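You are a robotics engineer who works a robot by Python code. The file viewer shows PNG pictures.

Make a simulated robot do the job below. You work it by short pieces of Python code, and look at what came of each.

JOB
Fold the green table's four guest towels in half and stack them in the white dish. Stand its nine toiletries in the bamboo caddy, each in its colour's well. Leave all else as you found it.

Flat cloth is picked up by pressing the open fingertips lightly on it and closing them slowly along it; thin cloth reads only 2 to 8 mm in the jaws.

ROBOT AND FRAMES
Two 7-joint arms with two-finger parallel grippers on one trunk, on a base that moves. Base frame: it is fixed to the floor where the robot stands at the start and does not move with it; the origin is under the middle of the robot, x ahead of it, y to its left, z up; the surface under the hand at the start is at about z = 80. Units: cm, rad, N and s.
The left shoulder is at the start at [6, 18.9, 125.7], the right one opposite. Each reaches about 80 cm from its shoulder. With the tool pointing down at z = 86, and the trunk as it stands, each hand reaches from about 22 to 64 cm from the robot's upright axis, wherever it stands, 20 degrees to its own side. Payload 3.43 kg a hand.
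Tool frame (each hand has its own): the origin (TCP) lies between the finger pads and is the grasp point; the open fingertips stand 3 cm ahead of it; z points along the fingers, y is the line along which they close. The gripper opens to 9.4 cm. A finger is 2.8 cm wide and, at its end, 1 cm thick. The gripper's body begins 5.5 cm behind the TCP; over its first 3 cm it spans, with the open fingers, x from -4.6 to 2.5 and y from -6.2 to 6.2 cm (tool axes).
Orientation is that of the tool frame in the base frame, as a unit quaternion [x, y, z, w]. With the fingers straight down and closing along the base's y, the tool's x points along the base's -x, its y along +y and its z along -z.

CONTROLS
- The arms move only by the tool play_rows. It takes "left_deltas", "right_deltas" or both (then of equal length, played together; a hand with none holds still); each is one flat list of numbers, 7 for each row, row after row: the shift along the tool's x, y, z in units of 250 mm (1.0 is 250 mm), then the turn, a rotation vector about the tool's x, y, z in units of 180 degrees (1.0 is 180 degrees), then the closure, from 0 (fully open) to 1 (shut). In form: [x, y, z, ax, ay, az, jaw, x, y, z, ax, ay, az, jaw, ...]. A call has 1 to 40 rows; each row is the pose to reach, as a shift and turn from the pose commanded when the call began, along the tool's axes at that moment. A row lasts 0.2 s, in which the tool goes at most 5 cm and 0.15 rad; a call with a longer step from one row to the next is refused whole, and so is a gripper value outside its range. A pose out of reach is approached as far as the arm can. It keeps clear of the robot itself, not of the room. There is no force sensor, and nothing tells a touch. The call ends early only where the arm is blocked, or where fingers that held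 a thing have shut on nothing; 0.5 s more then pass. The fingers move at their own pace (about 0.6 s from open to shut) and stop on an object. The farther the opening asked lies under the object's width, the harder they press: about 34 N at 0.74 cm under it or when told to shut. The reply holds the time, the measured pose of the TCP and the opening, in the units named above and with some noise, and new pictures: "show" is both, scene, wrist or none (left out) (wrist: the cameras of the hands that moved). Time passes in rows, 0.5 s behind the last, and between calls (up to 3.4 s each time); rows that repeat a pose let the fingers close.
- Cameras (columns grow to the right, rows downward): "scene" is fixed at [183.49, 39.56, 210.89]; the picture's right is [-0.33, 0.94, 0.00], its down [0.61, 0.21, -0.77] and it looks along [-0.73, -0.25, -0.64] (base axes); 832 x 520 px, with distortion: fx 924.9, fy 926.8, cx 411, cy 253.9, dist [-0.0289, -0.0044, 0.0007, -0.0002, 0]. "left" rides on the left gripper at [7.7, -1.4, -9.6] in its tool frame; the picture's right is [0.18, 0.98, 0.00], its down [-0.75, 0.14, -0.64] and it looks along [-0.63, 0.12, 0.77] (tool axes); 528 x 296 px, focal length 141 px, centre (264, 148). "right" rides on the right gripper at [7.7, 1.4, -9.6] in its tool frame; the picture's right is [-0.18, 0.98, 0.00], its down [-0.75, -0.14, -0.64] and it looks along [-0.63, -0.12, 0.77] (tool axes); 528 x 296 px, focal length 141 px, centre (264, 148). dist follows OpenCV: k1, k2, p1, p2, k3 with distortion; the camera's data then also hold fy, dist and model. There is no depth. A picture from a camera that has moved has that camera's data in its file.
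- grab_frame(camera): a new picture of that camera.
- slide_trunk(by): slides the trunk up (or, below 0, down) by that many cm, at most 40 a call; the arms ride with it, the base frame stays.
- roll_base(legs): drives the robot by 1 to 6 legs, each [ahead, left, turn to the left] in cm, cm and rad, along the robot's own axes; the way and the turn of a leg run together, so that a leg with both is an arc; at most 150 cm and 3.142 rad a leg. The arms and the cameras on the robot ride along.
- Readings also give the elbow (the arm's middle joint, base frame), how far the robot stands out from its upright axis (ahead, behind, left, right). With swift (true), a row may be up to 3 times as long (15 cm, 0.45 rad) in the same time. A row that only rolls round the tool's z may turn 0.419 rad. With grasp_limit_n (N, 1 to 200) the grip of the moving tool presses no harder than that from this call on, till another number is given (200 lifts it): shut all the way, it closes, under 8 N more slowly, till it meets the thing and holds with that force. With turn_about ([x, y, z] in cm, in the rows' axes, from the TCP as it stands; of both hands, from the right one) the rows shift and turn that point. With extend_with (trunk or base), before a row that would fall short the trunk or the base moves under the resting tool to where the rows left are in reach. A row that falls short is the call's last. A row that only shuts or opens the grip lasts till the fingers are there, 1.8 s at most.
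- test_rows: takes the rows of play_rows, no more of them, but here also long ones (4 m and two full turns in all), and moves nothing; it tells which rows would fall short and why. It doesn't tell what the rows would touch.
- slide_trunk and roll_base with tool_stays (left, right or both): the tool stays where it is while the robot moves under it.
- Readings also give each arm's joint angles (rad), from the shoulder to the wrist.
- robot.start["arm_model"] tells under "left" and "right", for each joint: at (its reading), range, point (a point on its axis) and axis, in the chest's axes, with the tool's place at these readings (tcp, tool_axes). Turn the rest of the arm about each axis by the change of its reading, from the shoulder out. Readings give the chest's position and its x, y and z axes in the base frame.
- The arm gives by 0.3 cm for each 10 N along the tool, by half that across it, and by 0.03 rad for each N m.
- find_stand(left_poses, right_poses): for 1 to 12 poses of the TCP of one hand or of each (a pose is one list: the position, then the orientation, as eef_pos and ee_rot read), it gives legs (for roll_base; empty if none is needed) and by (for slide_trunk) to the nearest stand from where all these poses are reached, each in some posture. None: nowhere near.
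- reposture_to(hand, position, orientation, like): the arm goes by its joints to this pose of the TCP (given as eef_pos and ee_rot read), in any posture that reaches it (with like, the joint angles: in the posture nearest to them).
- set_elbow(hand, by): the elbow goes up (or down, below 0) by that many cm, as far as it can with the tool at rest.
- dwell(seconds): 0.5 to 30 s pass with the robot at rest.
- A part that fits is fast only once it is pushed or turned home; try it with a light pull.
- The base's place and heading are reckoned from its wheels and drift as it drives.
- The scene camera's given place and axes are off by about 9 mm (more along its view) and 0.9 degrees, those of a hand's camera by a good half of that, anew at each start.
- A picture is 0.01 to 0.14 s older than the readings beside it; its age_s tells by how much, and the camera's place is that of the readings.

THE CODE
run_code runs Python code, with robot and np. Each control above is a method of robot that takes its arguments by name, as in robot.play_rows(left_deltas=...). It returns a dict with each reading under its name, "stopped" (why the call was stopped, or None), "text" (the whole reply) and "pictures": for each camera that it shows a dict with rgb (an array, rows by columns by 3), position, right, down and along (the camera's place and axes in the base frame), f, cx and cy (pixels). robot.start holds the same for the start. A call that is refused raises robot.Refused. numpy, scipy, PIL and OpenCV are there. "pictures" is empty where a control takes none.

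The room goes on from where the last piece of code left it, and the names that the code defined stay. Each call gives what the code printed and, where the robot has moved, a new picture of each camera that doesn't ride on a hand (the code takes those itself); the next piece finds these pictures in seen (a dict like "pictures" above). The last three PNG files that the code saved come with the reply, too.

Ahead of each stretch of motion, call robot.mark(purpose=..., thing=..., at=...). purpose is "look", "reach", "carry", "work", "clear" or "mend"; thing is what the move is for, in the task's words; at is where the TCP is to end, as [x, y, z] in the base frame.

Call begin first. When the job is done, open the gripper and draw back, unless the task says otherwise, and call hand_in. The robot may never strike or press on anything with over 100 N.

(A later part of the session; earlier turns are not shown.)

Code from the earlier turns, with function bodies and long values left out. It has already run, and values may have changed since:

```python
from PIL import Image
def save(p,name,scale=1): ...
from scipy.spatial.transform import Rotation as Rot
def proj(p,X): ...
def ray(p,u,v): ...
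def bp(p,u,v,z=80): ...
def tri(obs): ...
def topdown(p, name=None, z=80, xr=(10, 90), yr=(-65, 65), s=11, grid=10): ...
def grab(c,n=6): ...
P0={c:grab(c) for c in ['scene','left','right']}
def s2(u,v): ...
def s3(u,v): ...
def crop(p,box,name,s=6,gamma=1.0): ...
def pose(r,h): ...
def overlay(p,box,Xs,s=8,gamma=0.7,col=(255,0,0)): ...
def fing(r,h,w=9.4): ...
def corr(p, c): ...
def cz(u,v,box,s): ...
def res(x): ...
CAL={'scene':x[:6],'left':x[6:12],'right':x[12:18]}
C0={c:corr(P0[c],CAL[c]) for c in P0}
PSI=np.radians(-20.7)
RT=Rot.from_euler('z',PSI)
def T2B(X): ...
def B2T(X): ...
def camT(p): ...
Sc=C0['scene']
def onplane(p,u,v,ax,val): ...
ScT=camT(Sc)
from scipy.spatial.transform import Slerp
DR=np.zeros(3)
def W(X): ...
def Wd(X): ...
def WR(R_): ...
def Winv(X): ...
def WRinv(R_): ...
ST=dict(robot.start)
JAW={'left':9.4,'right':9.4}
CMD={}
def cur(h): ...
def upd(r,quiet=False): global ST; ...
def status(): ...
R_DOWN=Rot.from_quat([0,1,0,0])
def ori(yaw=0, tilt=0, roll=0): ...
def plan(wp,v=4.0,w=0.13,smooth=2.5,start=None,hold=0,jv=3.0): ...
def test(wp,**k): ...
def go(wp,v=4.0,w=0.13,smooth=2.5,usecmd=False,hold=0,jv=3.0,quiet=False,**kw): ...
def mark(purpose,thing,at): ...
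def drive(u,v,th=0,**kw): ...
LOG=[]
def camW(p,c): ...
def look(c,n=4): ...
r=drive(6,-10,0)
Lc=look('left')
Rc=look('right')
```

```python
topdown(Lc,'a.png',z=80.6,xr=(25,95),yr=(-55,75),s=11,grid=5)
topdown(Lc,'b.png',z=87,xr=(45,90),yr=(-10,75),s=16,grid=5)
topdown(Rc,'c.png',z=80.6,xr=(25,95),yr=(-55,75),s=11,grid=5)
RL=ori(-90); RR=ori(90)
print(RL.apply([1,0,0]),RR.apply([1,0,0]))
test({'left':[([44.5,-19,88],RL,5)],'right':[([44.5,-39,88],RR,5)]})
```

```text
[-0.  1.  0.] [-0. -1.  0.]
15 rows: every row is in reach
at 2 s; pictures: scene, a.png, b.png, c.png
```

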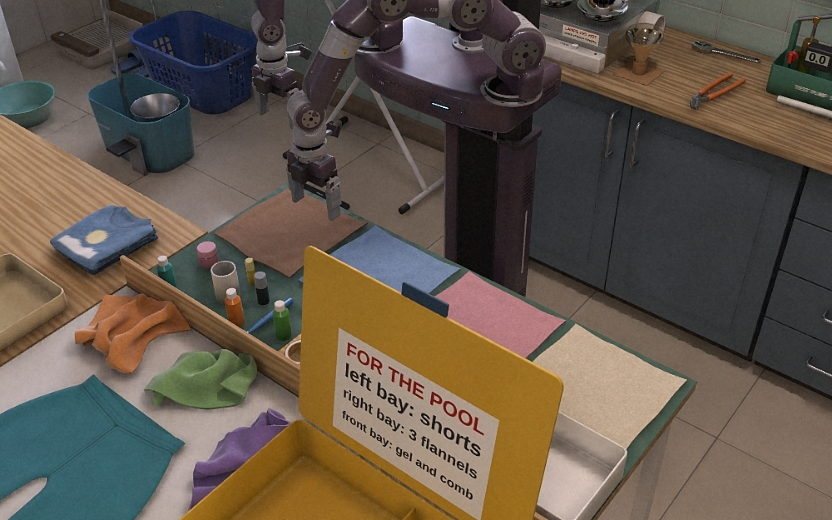

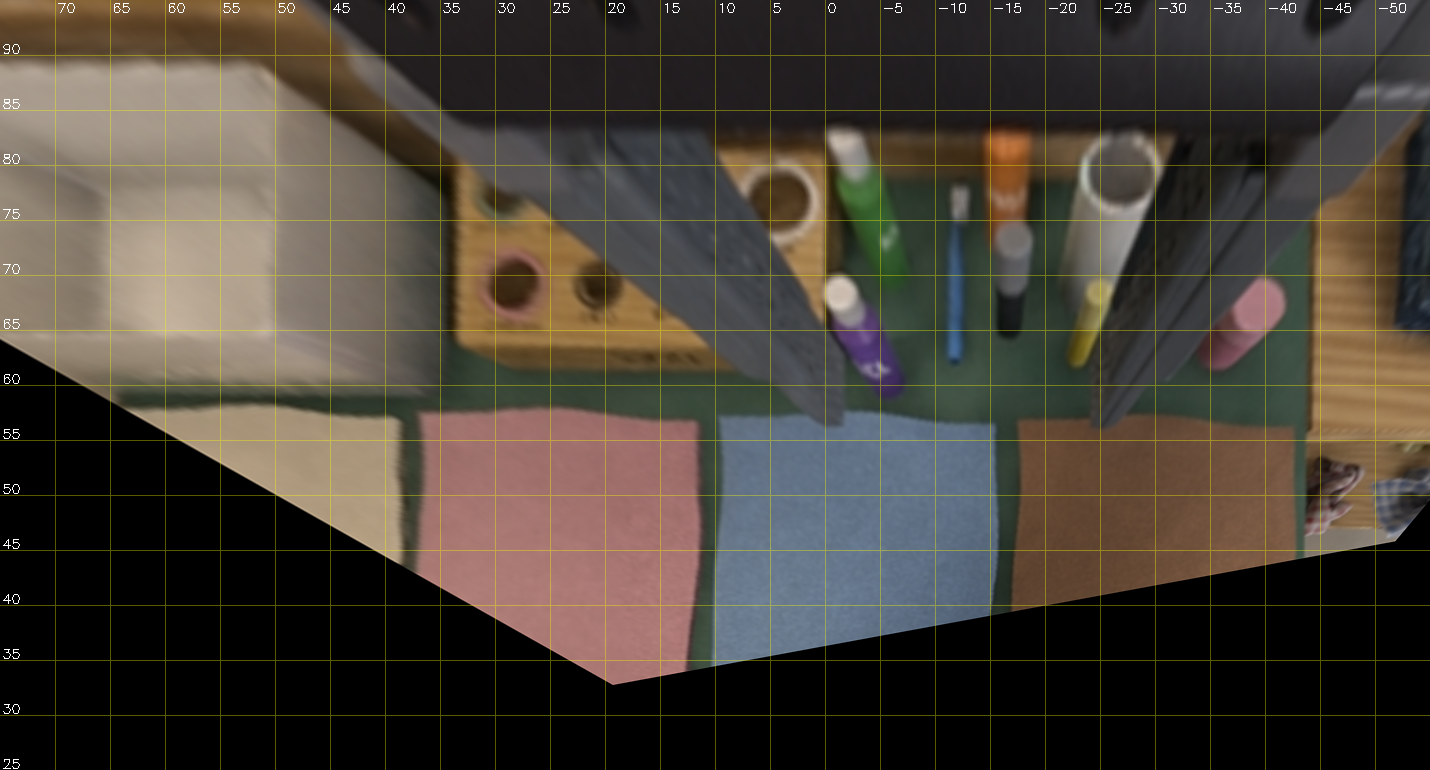

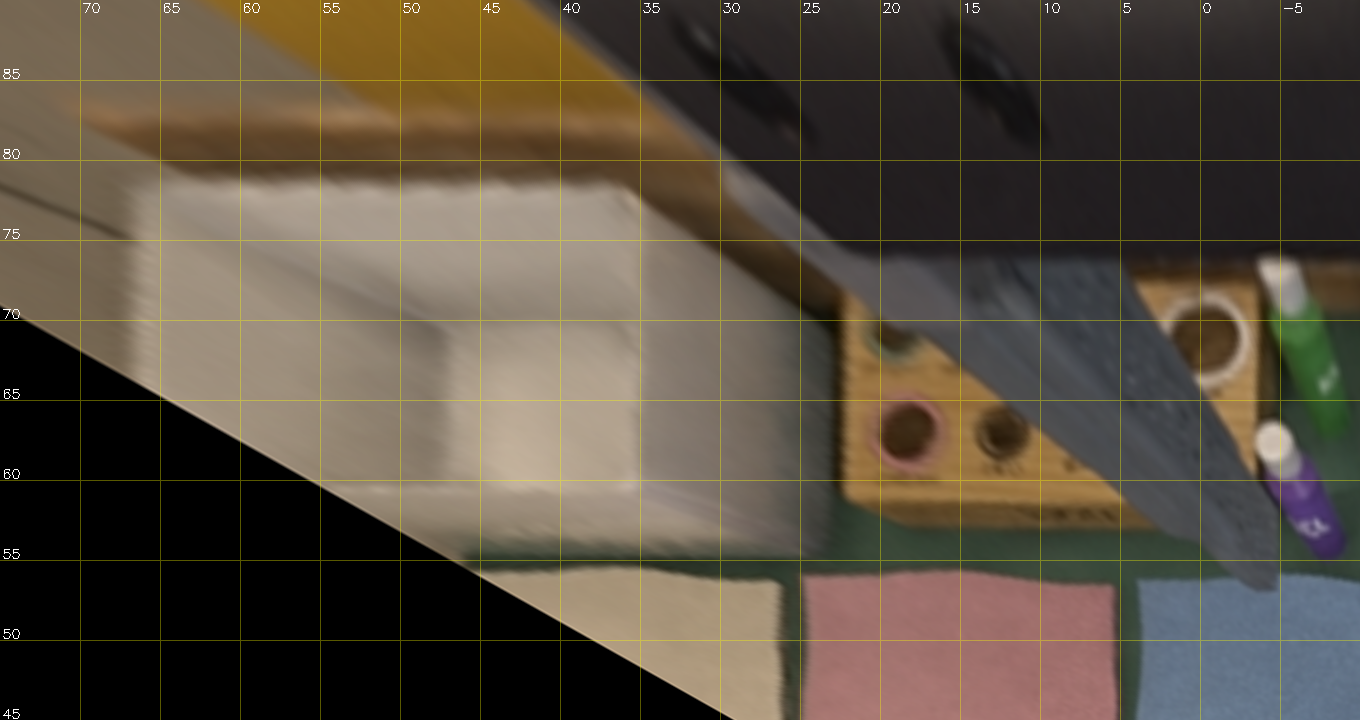

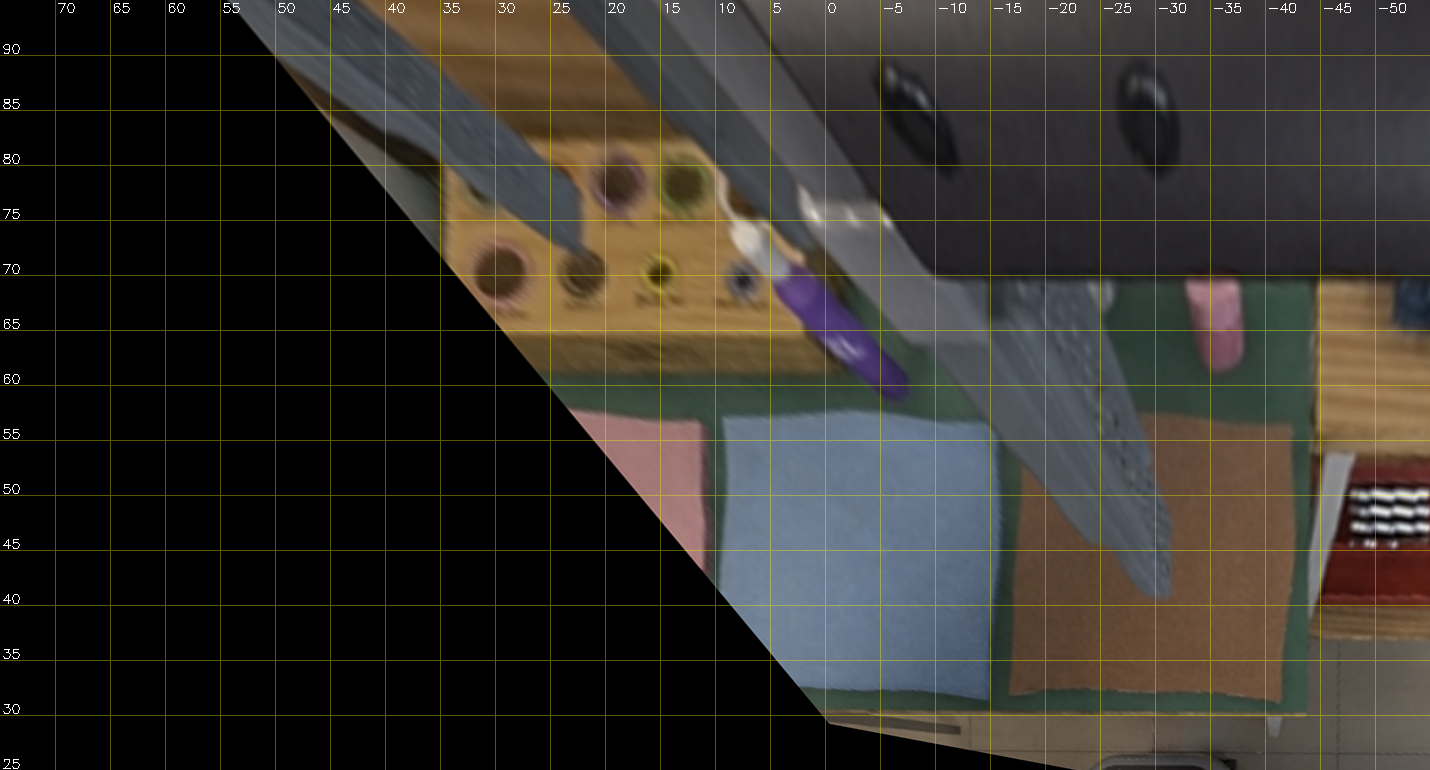

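```python
mark('reach','brown guest towel',[44.3,-29.7,83.4])
go({'left':[([44.3,-19.7,87.5],RL,5)],'right':[([44.3,-39.7,87.5],RR,5)]})
Lc=look('left');Rc=look('right')
save(Lc,'a.png',3);save(Rc,'b.png',3)
a=topdown(Lc,None,z=80.6,xr=(25,85),yr=(-50,0),s=14,grid=5);b=topdown(Rc,None,z=80.6,xr=(25,85),yr=(-50,0),s=14,grid=5)
Image.fromarray(np.hstack([a,b])).save('c.png')
```

```text
left [ 44.22 -19.65  87.6 ] x [-0.     1.     0.001] z [ 0.006  0.001 -1.   ] w 4.98 q [-0.717, 1.049, 0.391, 1.337, -0.01, 0.361, -0.838]
right [ 44.18 -39.69  87.65] x [-0.001 -1.     0.   ] z [ 0.  0. -1.] w 4.95 q [0.311, 0.824, 0.632, 1.581, -0.01, 0.101, -1.873]
base [  5.68 -10.11] -0.0077 chest z 125.65 t 6.5
at 6 s; pictures: scene, a.png, b.png, c.png
```

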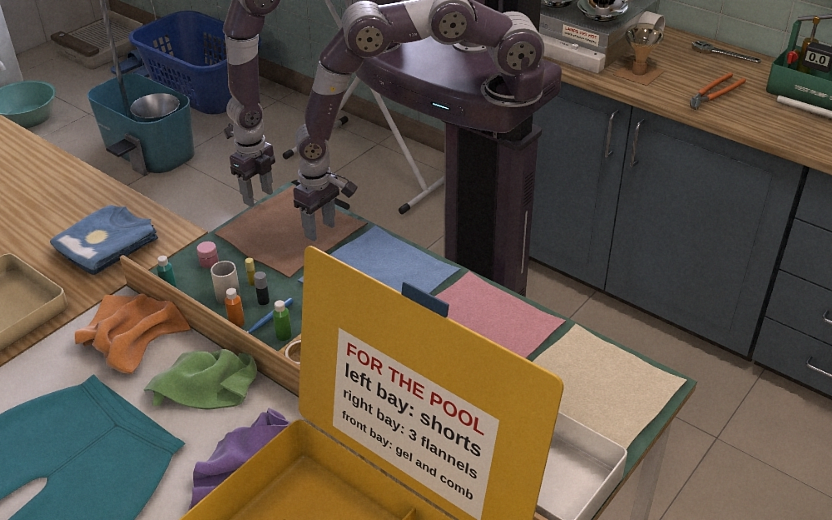

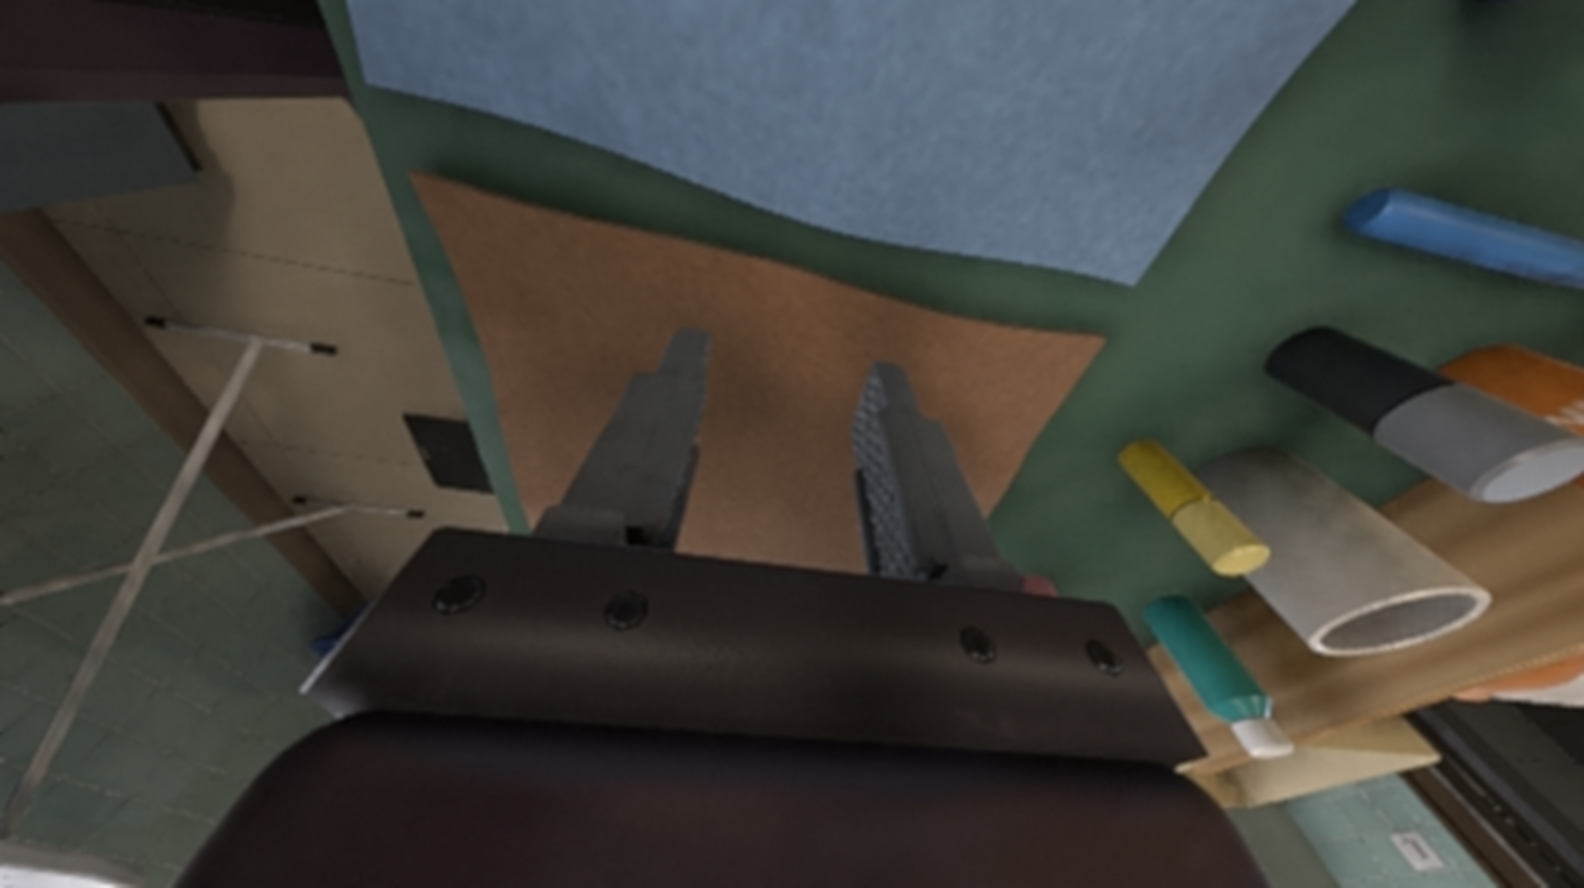

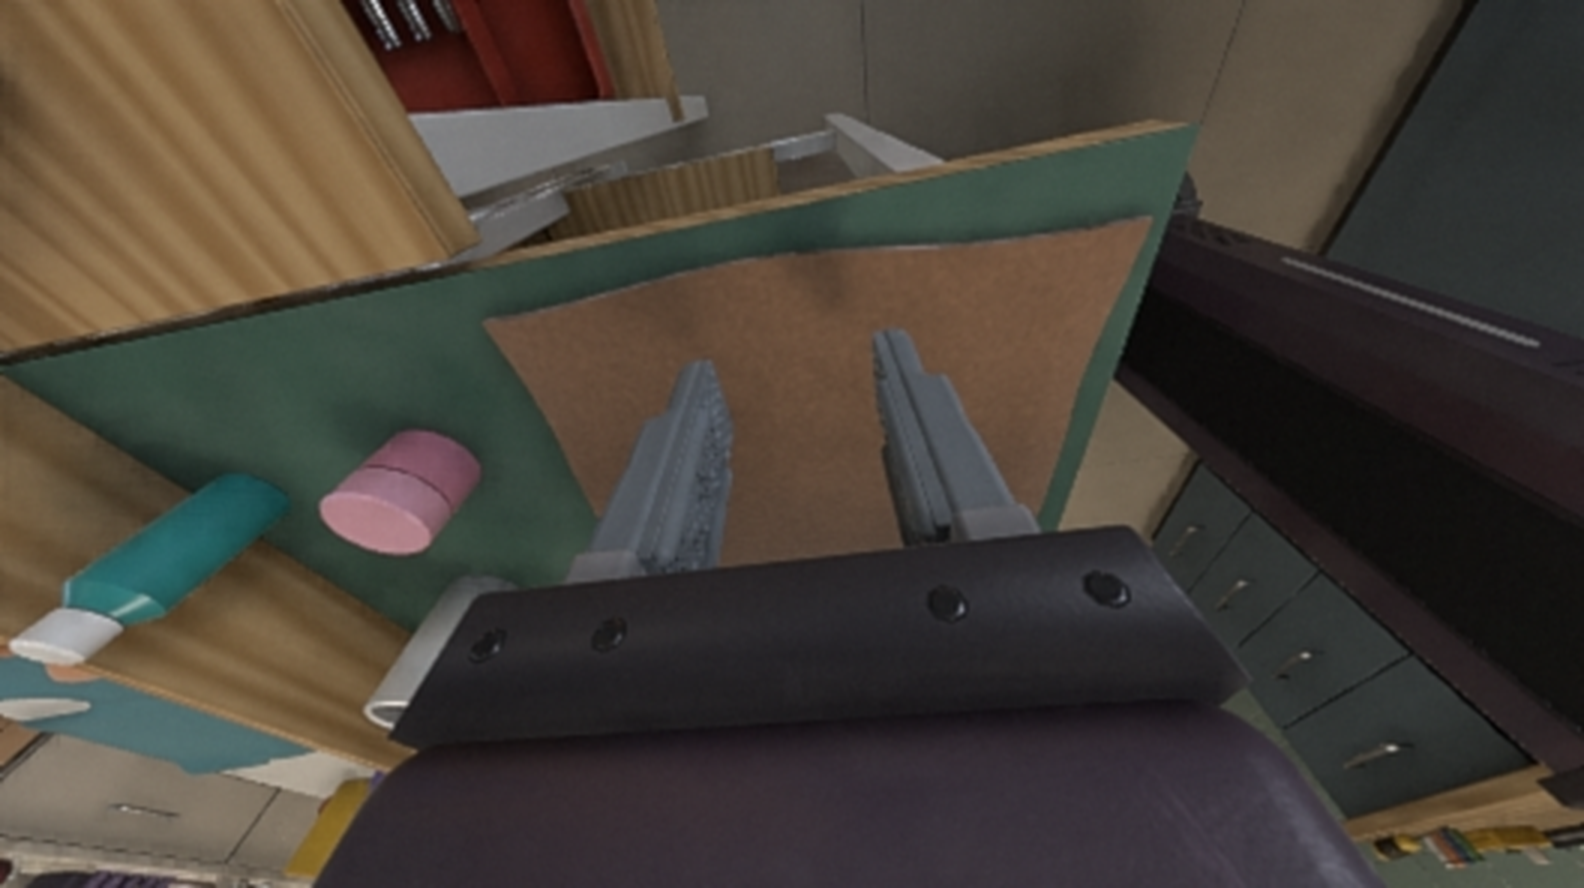

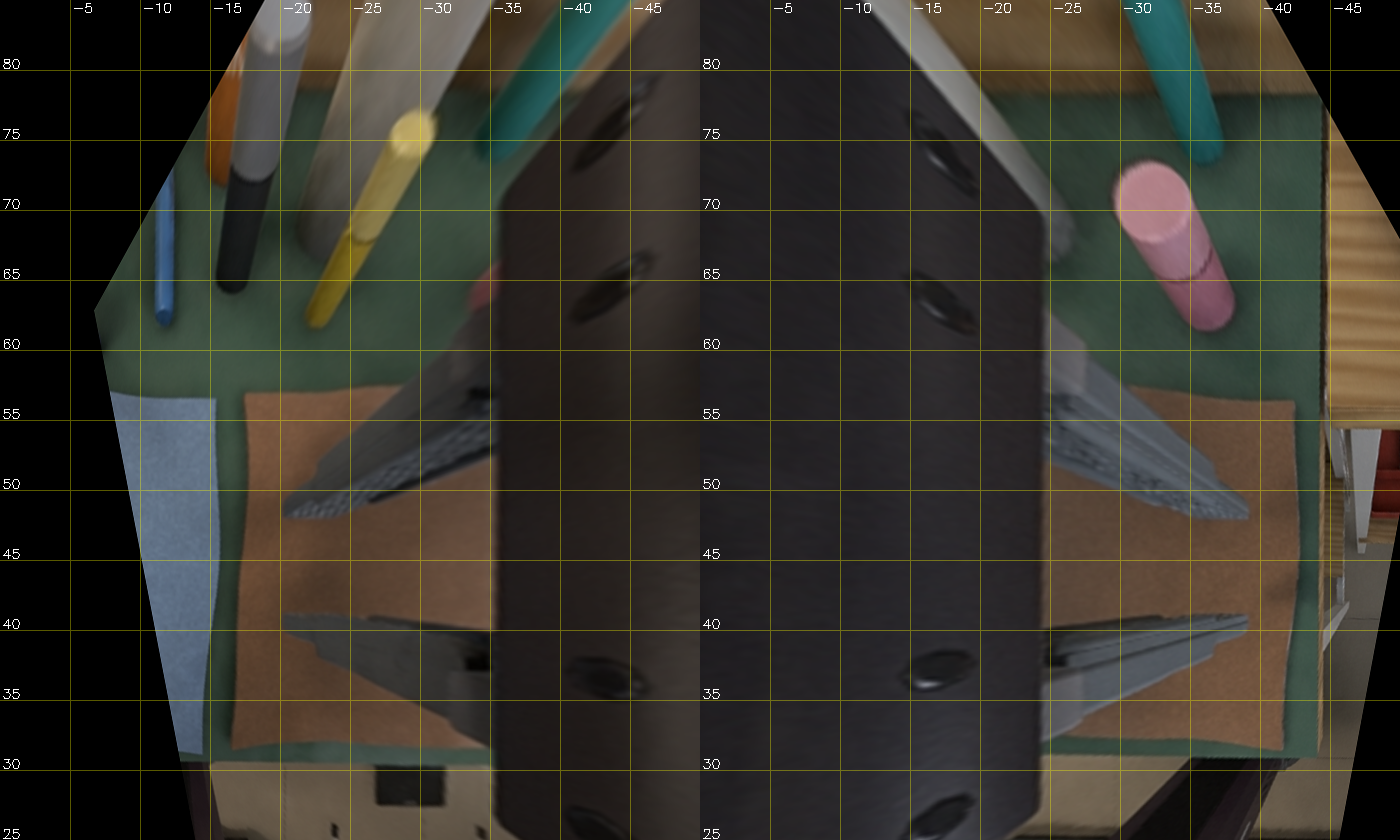

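```python
go({'left':[([44.25,-19.8,84.3],RL),([44.25,-19.8,83.2],)],'right':[([44.1,-39.9,84.3],RR),([44.1,-39.9,83.2],)]},v=[2,0.8],smooth=1.5)
Lc=look('left');Rc=look('right')
a=crop(Lc,(100,30,428,200),None,4,0.7);b=crop(Rc,(100,30,428,200),None,4,0.7)
Image.fromarray(np.vstack([a,b])).save('a.png')
a=topdown(Lc,None,z=80.6,xr=(25,65),yr=(-40,-5),s=20,grid=5);b=topdown(Rc,None,z=80.6,xr=(25,65),yr=(-55,-20),s=20,grid=5)
Image.fromarray(np.hstack([a,b])).save('c.png')
```

```text
left [ 44.21 -19.75  83.7 ] x [-0.     1.    -0.001] z [-0.003 -0.001 -1.   ] w 4.97 q [-0.716, 1.183, 0.377, 1.227, 0.007, 0.356, -0.859]
right [ 44.13 -39.86  83.43] x [-0.001 -1.     0.002] z [ 0.003 -0.002 -1.   ] w 4.94 q [0.318, 0.969, 0.635, 1.468, -0.023, 0.066, -1.868]
base [  5.68 -10.11] -0.0057 chest z 125.71 t 7.7
at 8 s; pictures: scene, a.png, c.png
```

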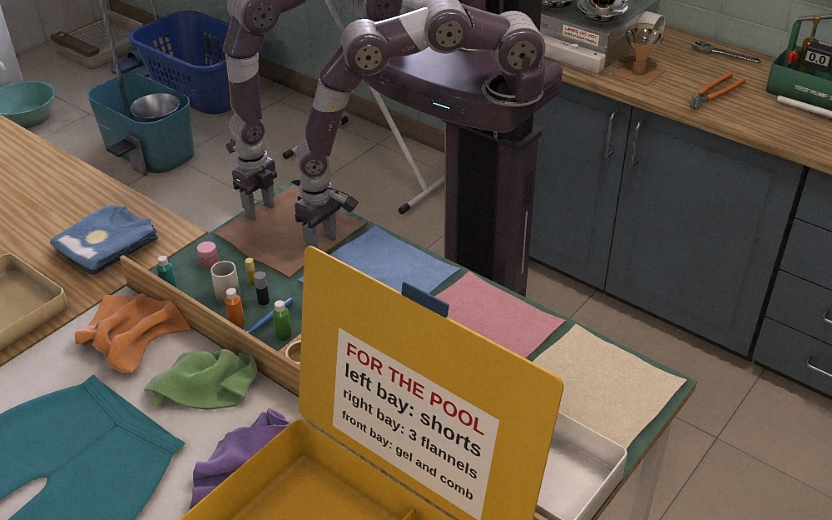

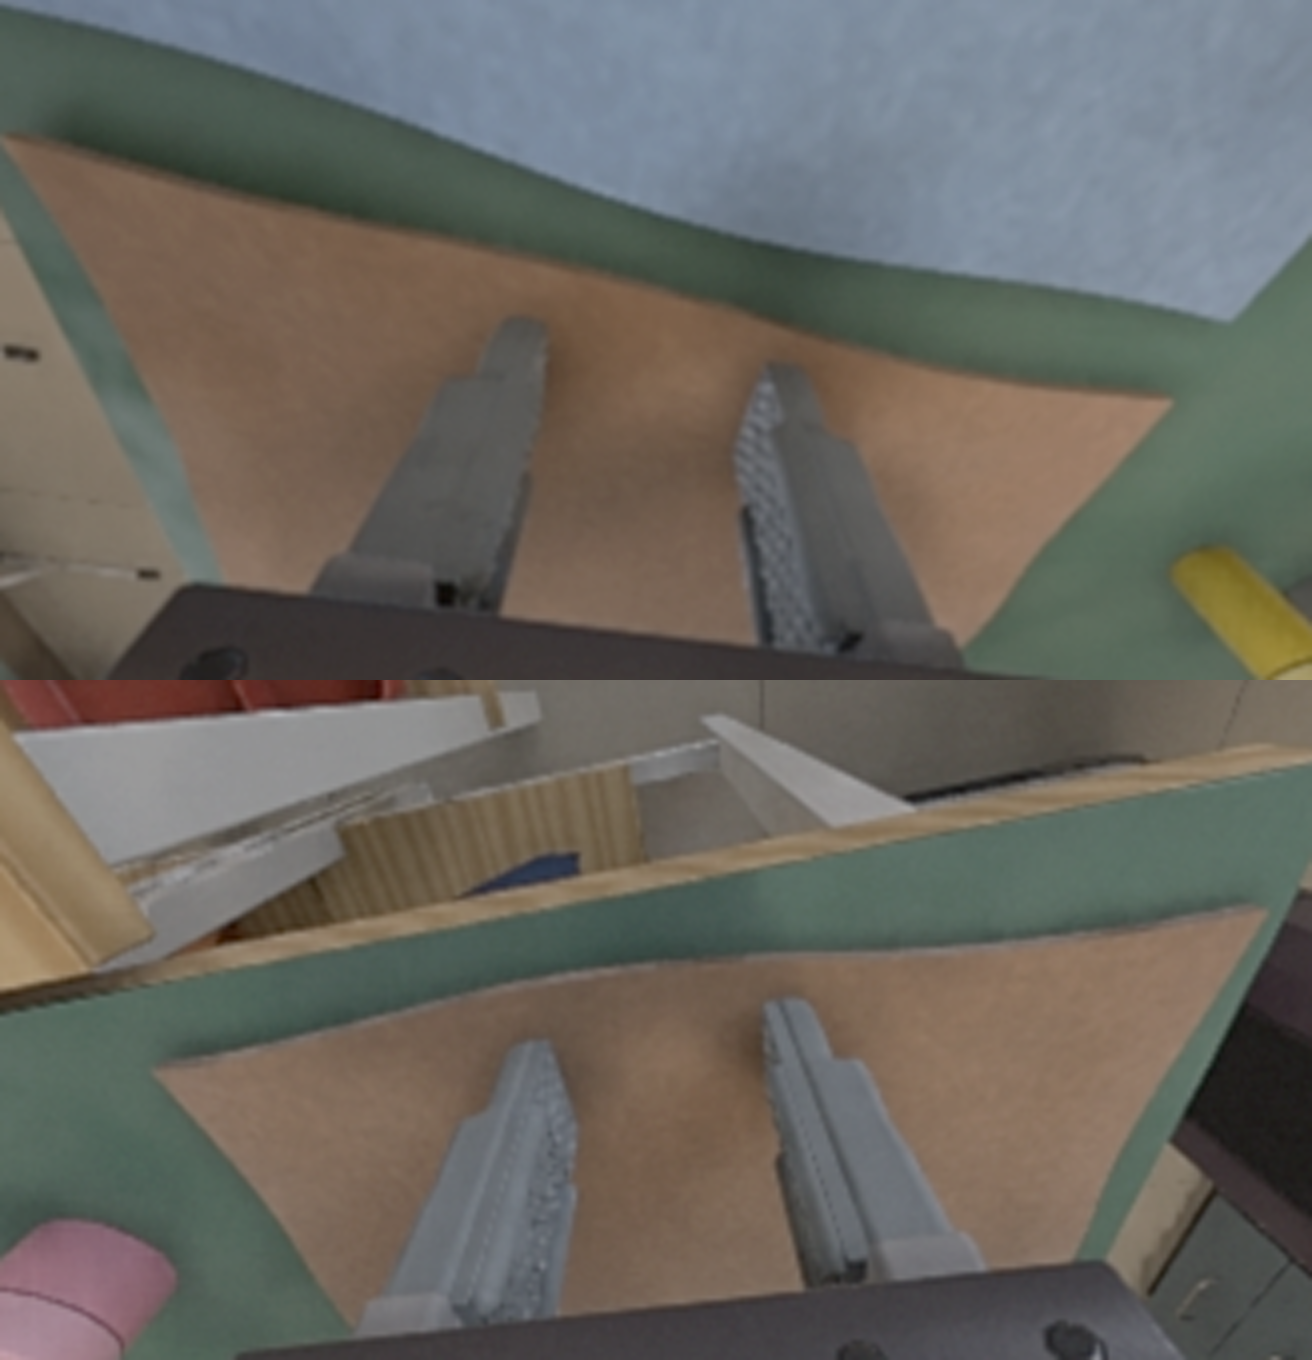

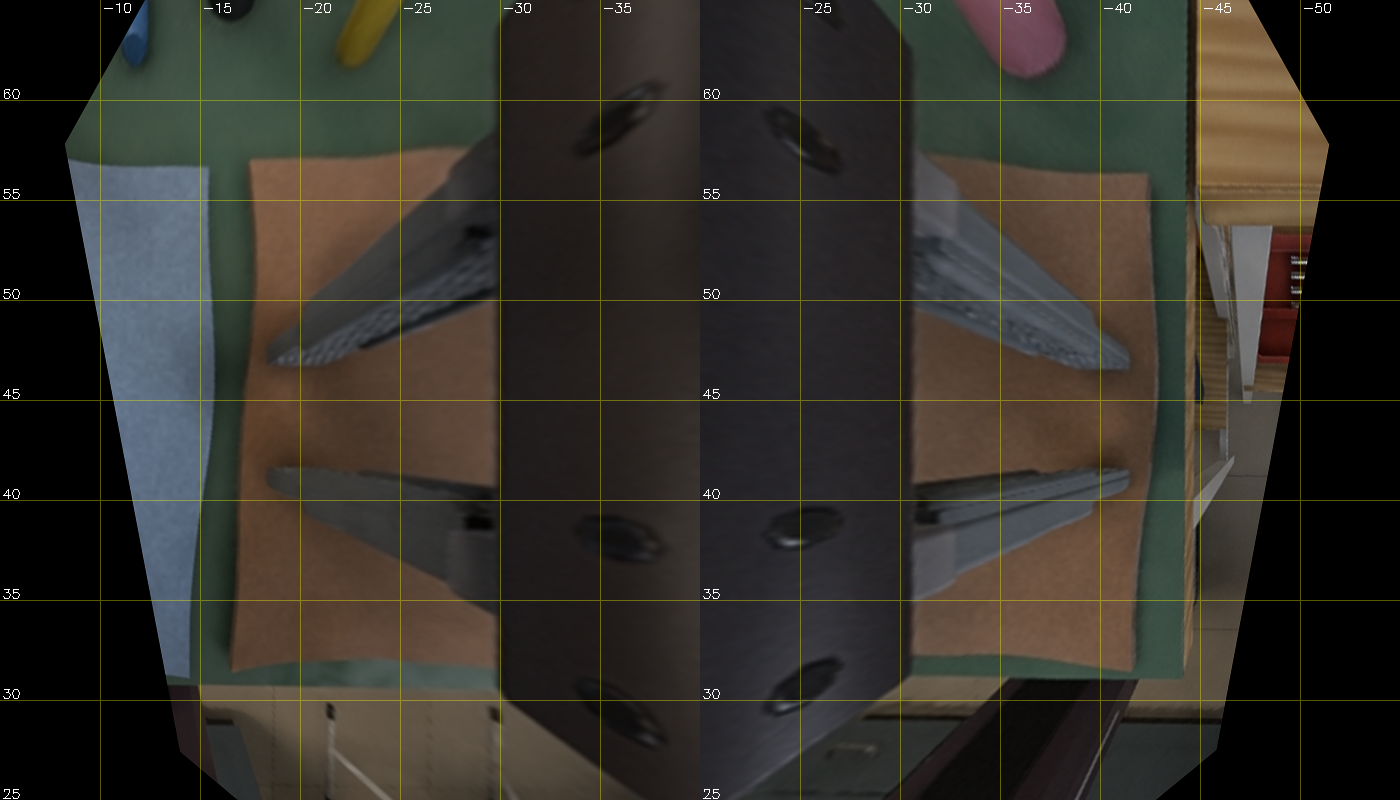

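```python
def jawrows(hands,ws,dz={},**kw):
    o={}
    for h in hands:
        R0=CMD[h][1]; d=R0.inv().apply([0,0,dz.get(h,0)])/25
        o[h+'_deltas']=[float(a) for w_ in ws for a in [*d,0,0,0,1-w_/9.4]]
        JAW[h]=ws[-1]; CMD[h]=(CMD[h][0]+[0,0,dz.get(h,0)],R0)
    r=robot.play_rows(**o,**kw); upd(r); return r
def both(name='a.png',box=(100,30,428,200),s=4):
    global Lc,Rc
    Lc=look('left');Rc=look('right')
    Image.fromarray(np.vstack([crop(Lc,box,None,s,0.7),crop(Rc,box,None,s,0.7)])).save(name)
mark('work','brown guest towel',[44.2,-29.8,83.4])
jawrows(['left','right'],[4.5,4,3.5,3,2.5,2,1.5,0.8,0,0],dz={'left':0.15})
both()
crop(seen['scene'] if False else grab('scene'),(200,130,400,290),'b.png',6,0.7)
```

```text
left [ 44.32 -19.86  83.73] x [-0.     1.    -0.005] z [-0.003 -0.005 -1.   ] w 0.9 q [-0.716, 1.182, 0.377, 1.229, 0.016, 0.353, -0.866]
right [ 44.18 -39.87  83.42] x [ 0.    -1.    -0.001] z [ 0.006  0.001 -1.   ] w 0.74 q [0.319, 0.965, 0.639, 1.468, 0.049, 0.065, -1.944]
base [  5.68 -10.11] -0.0077 chest z 125.68 t 15.7
at 16 s; pictures: scene, a.png, b.png
```

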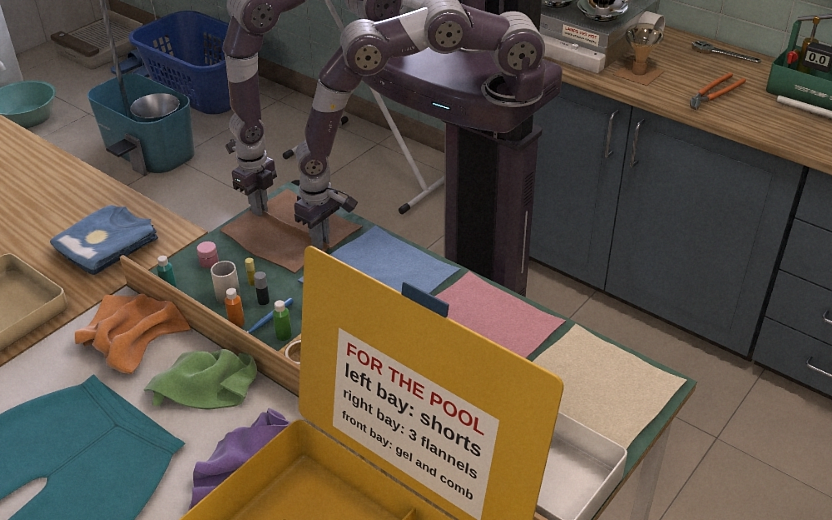

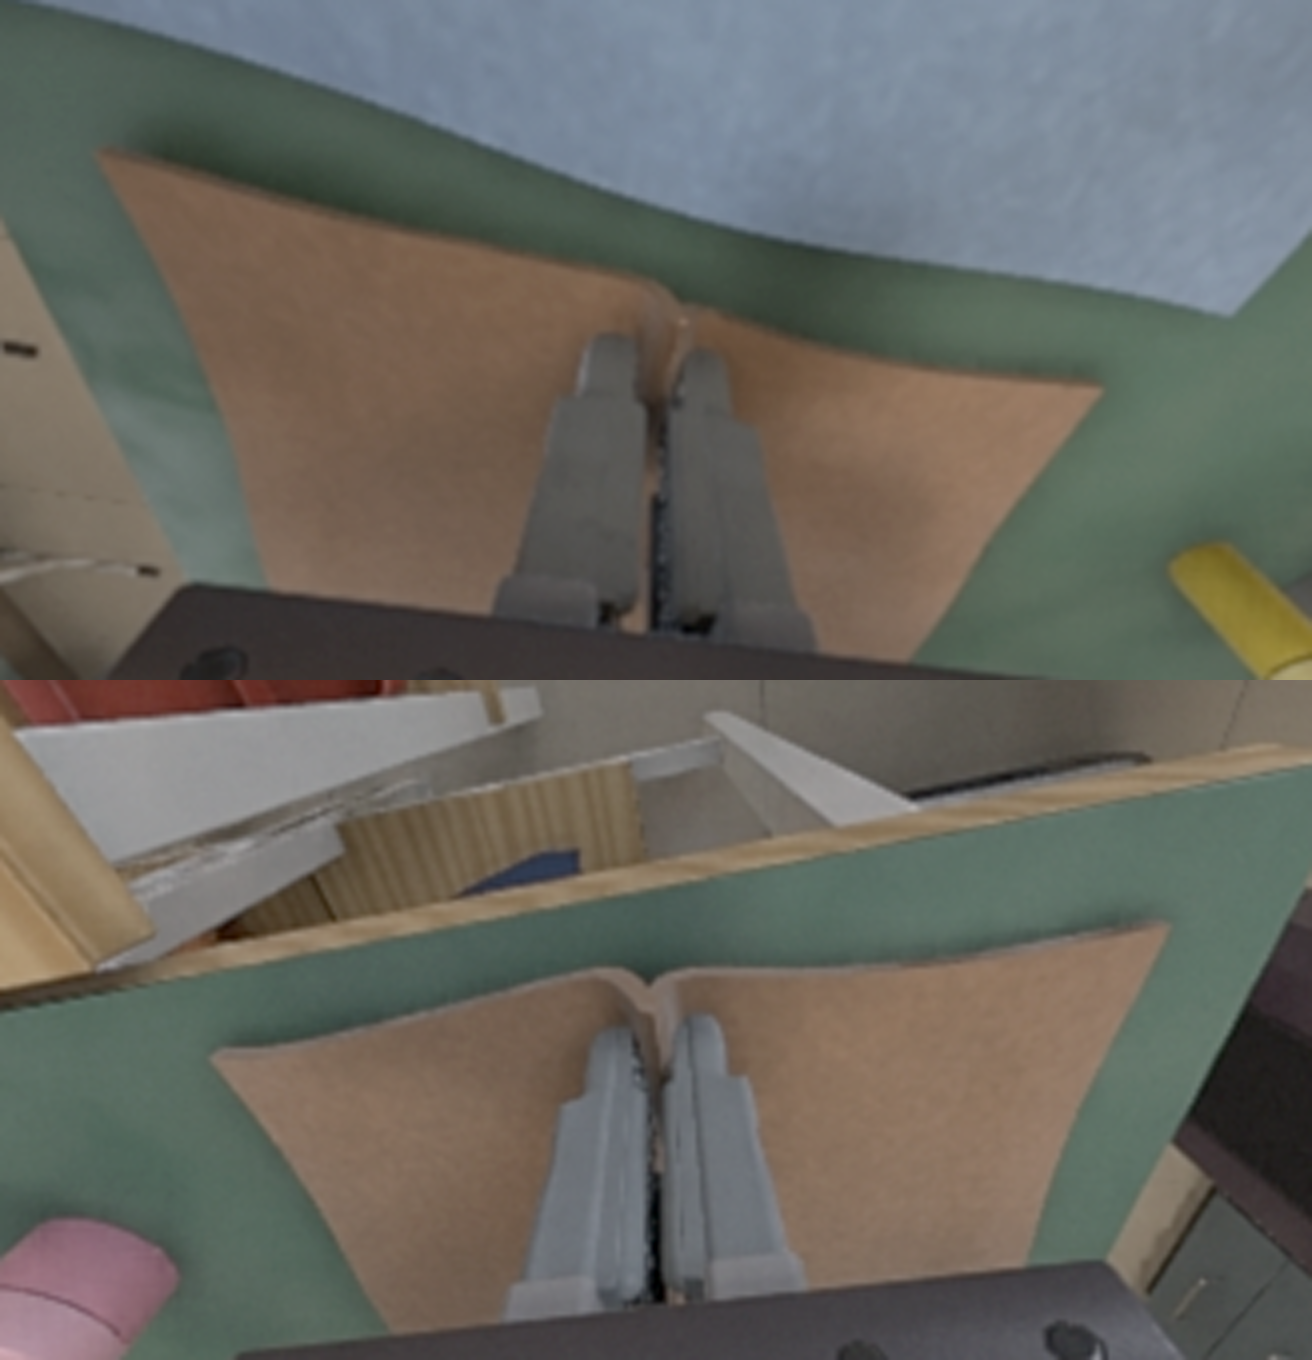

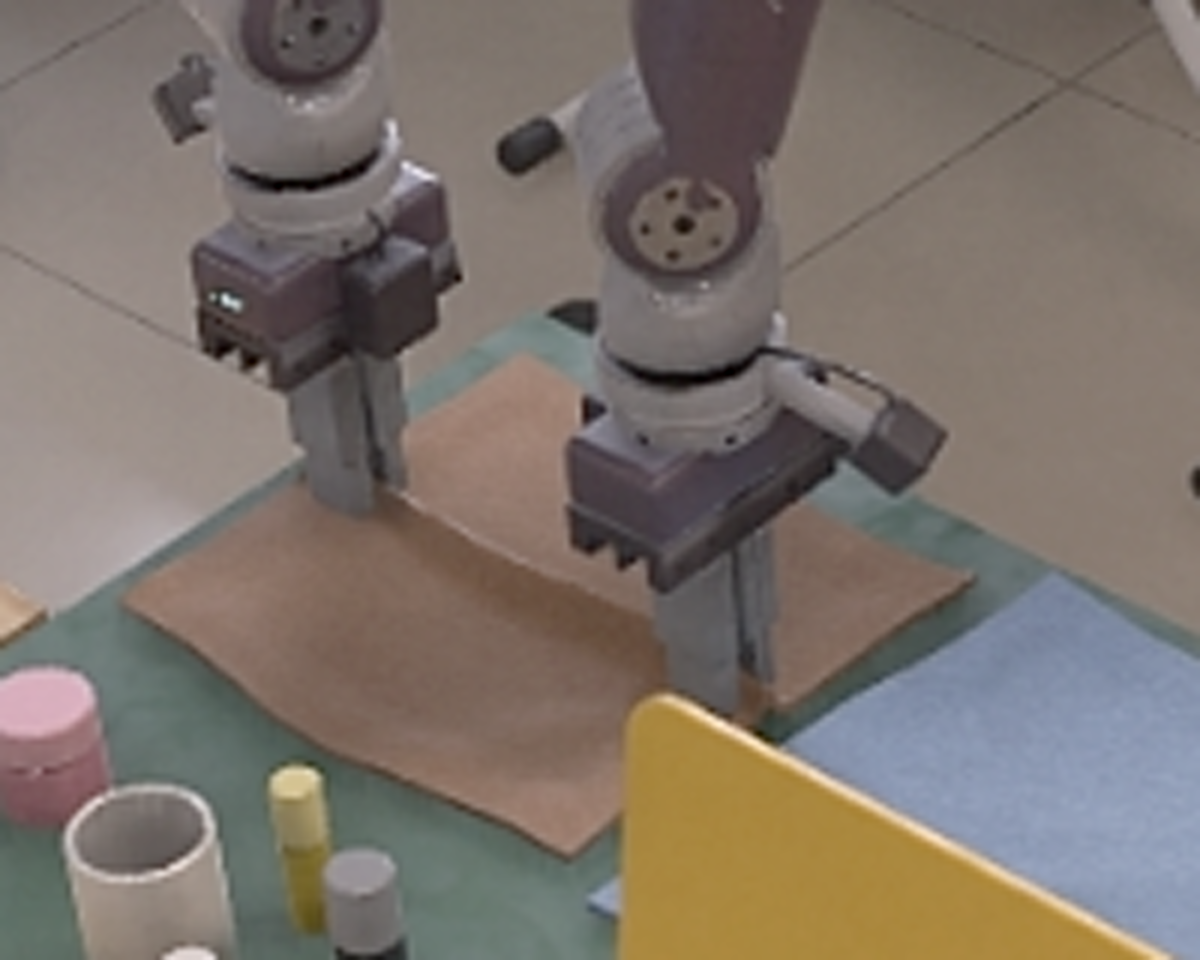

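```python
mark('work','brown guest towel',[44.2,-29.8,102])
go({'left':[([44.25,-19.8,96],RL),([44.25,-19.8,102.5],)],'right':[([44.2,-39.9,96],RR),([44.2,-39.9,102.5],)]},v=[2.2,3],usecmd=True)
both()
Sx=look('scene');crop(Sx,(200,80,400,280),'b.png',6,0.7)
```

```text
left [ 44.32 -19.77 102.52] x [-0.     1.    -0.003] z [-0.007 -0.003 -1.   ] w 0.46 q [-0.712, 0.67, 0.339, 1.541, 0.012, 0.593, -0.864]
right [ 44.21 -39.78 102.53] x [ 0. -1.  0.] z [ 0.  0. -1.] w 0.66 q [0.314, 0.4, 0.529, 1.838, -0.003, 0.374, -1.885]
base [  5.68 -10.11] -0.0077 chest z 125.67 t 18.5
at 20 s; pictures: scene, a.png, b.png
```

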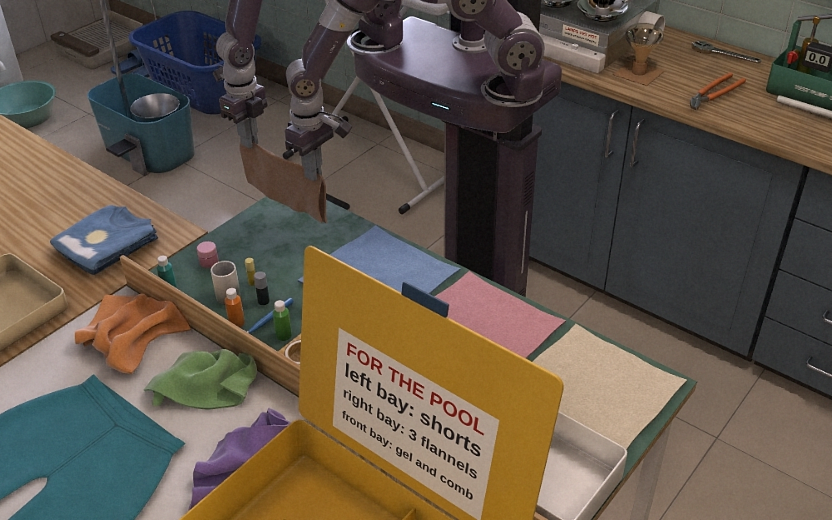

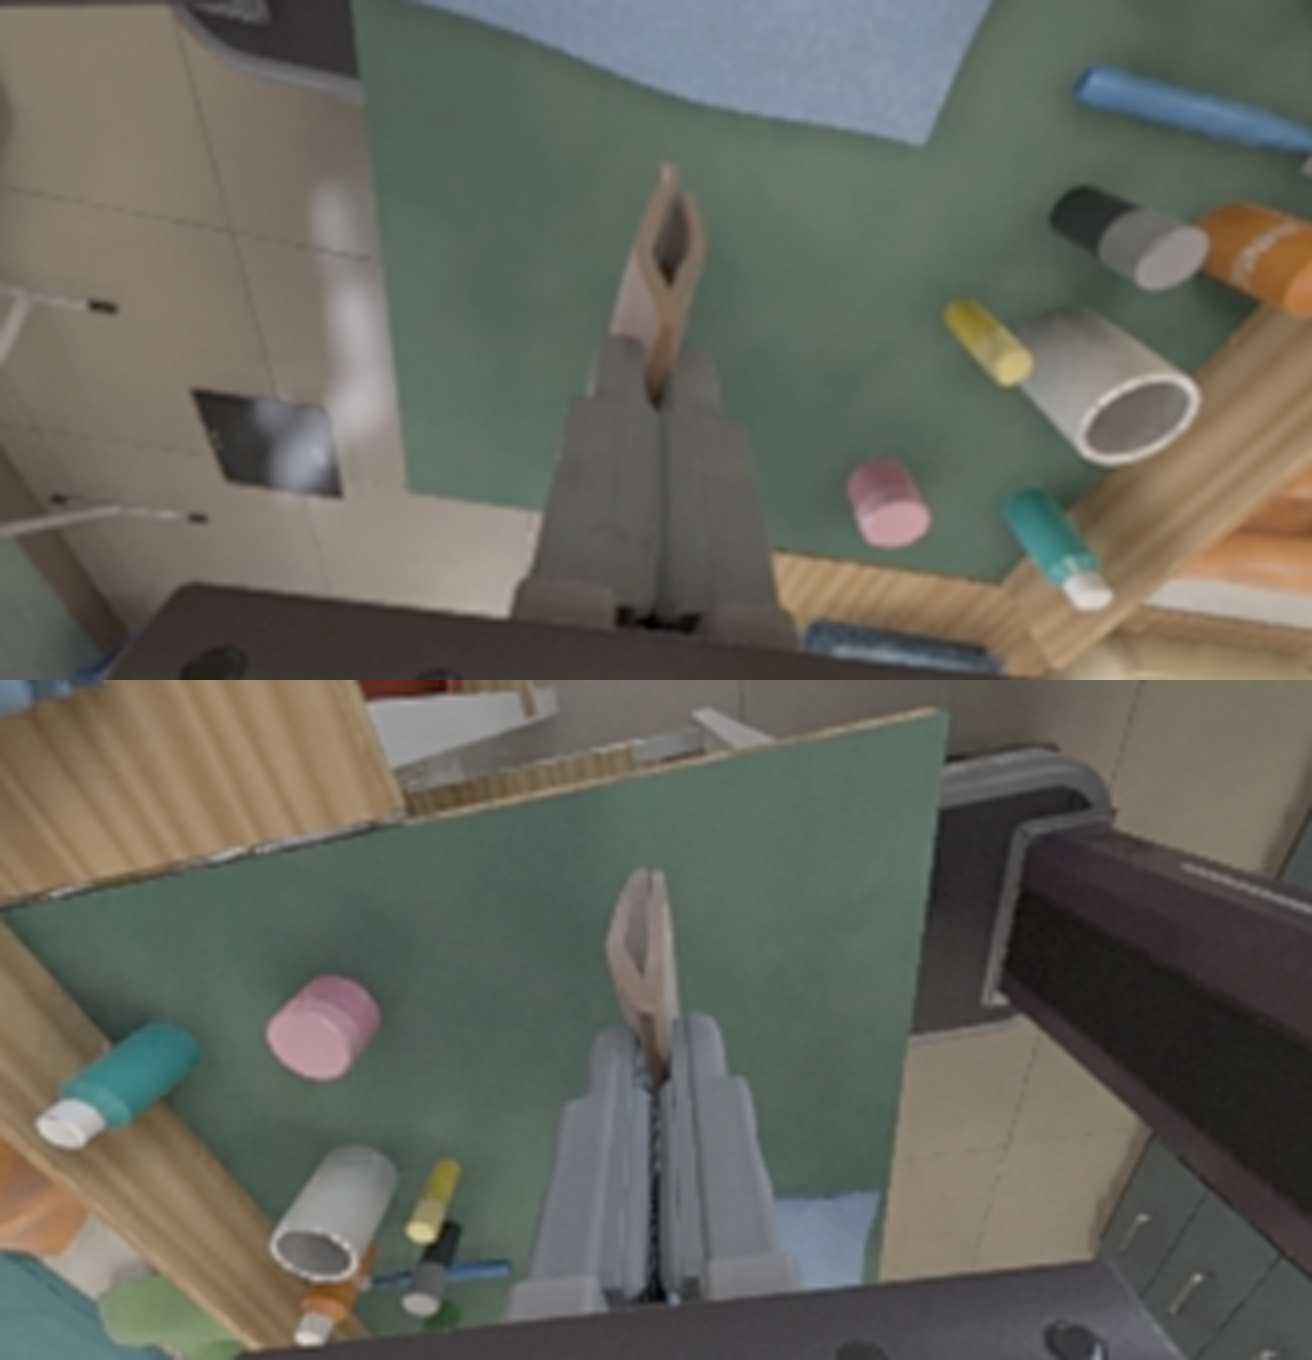

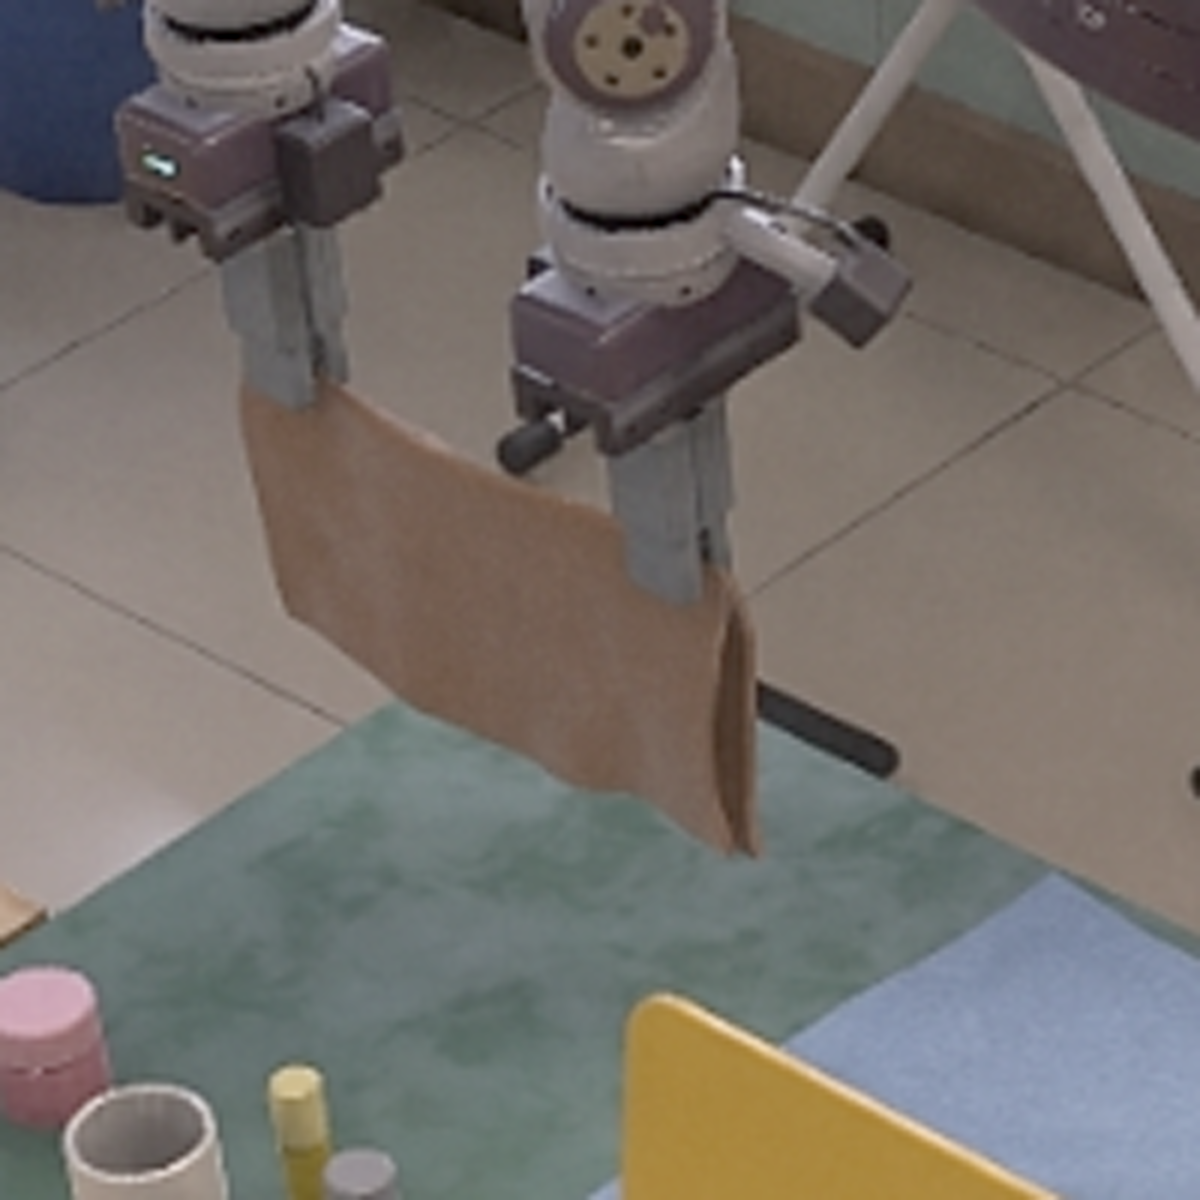

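```python
for uv in [(755,857),(735,853),(288,612),(430,715),(690,603),(305,408),(470,462)]:
    print(uv,onplane(Sx,*cz(*uv,(200,80),6),0,44.6).round(1))
R1=camW(LOG[4]['raw'],'right')
print('legs',bp(R1,*s3(1325,42),0).round(1),bp(R1,*s3(800,150),0).round(1))
mark('carry','brown guest towel',[44.3,24.3,102.5])
r=drive(5.5,44,0)
both(box=(0,0,528,220),s=3)
Sx=look('scene')
a=topdown(Lc,None,z=80.6,xr=(25,90),yr=(-5,50),s=12,grid=5);b=topdown(Rc,None,z=80.6,xr=(25,90),yr=(0,60),s=12,grid=5)
Image.fromarray(np.hstack([a,b])).save('c.png')
```

```text
(755, 857) [ 44.6 -16.9  88. ]
(735, 853) [ 44.6 -17.9  87.7]
(288, 612) [ 44.6 -41.9  88.3]
(430, 715) [ 44.6 -34.2  86.8]
(690, 603) [ 44.6 -19.   98.4]
(305, 408) [ 44.6 -39.1  98.8]
(470, 462) [ 44.6 -30.  100. ]
legs [37.4 60.8  0. ] [ 35.6 -40.9   0. ]
left [ 43.82  34.71 102.52] x [-0.013  1.    -0.007] z [-0.007 -0.007 -1.   ] w 0.46 q [-0.712, 0.672, 0.339, 1.541, 0.012, 0.592, -0.864]
right [ 43.98  14.67 102.58] x [ 0.013 -1.     0.003] z [ 0.001 -0.003 -1.   ] w 0.66 q [0.314, 0.401, 0.529, 1.836, -0.005, 0.374, -1.883]
base [ 4.99 43.89] 0.0113 chest z 125.65 t 23.0
at 24 s; pictures: scene, a.png, c.png
```

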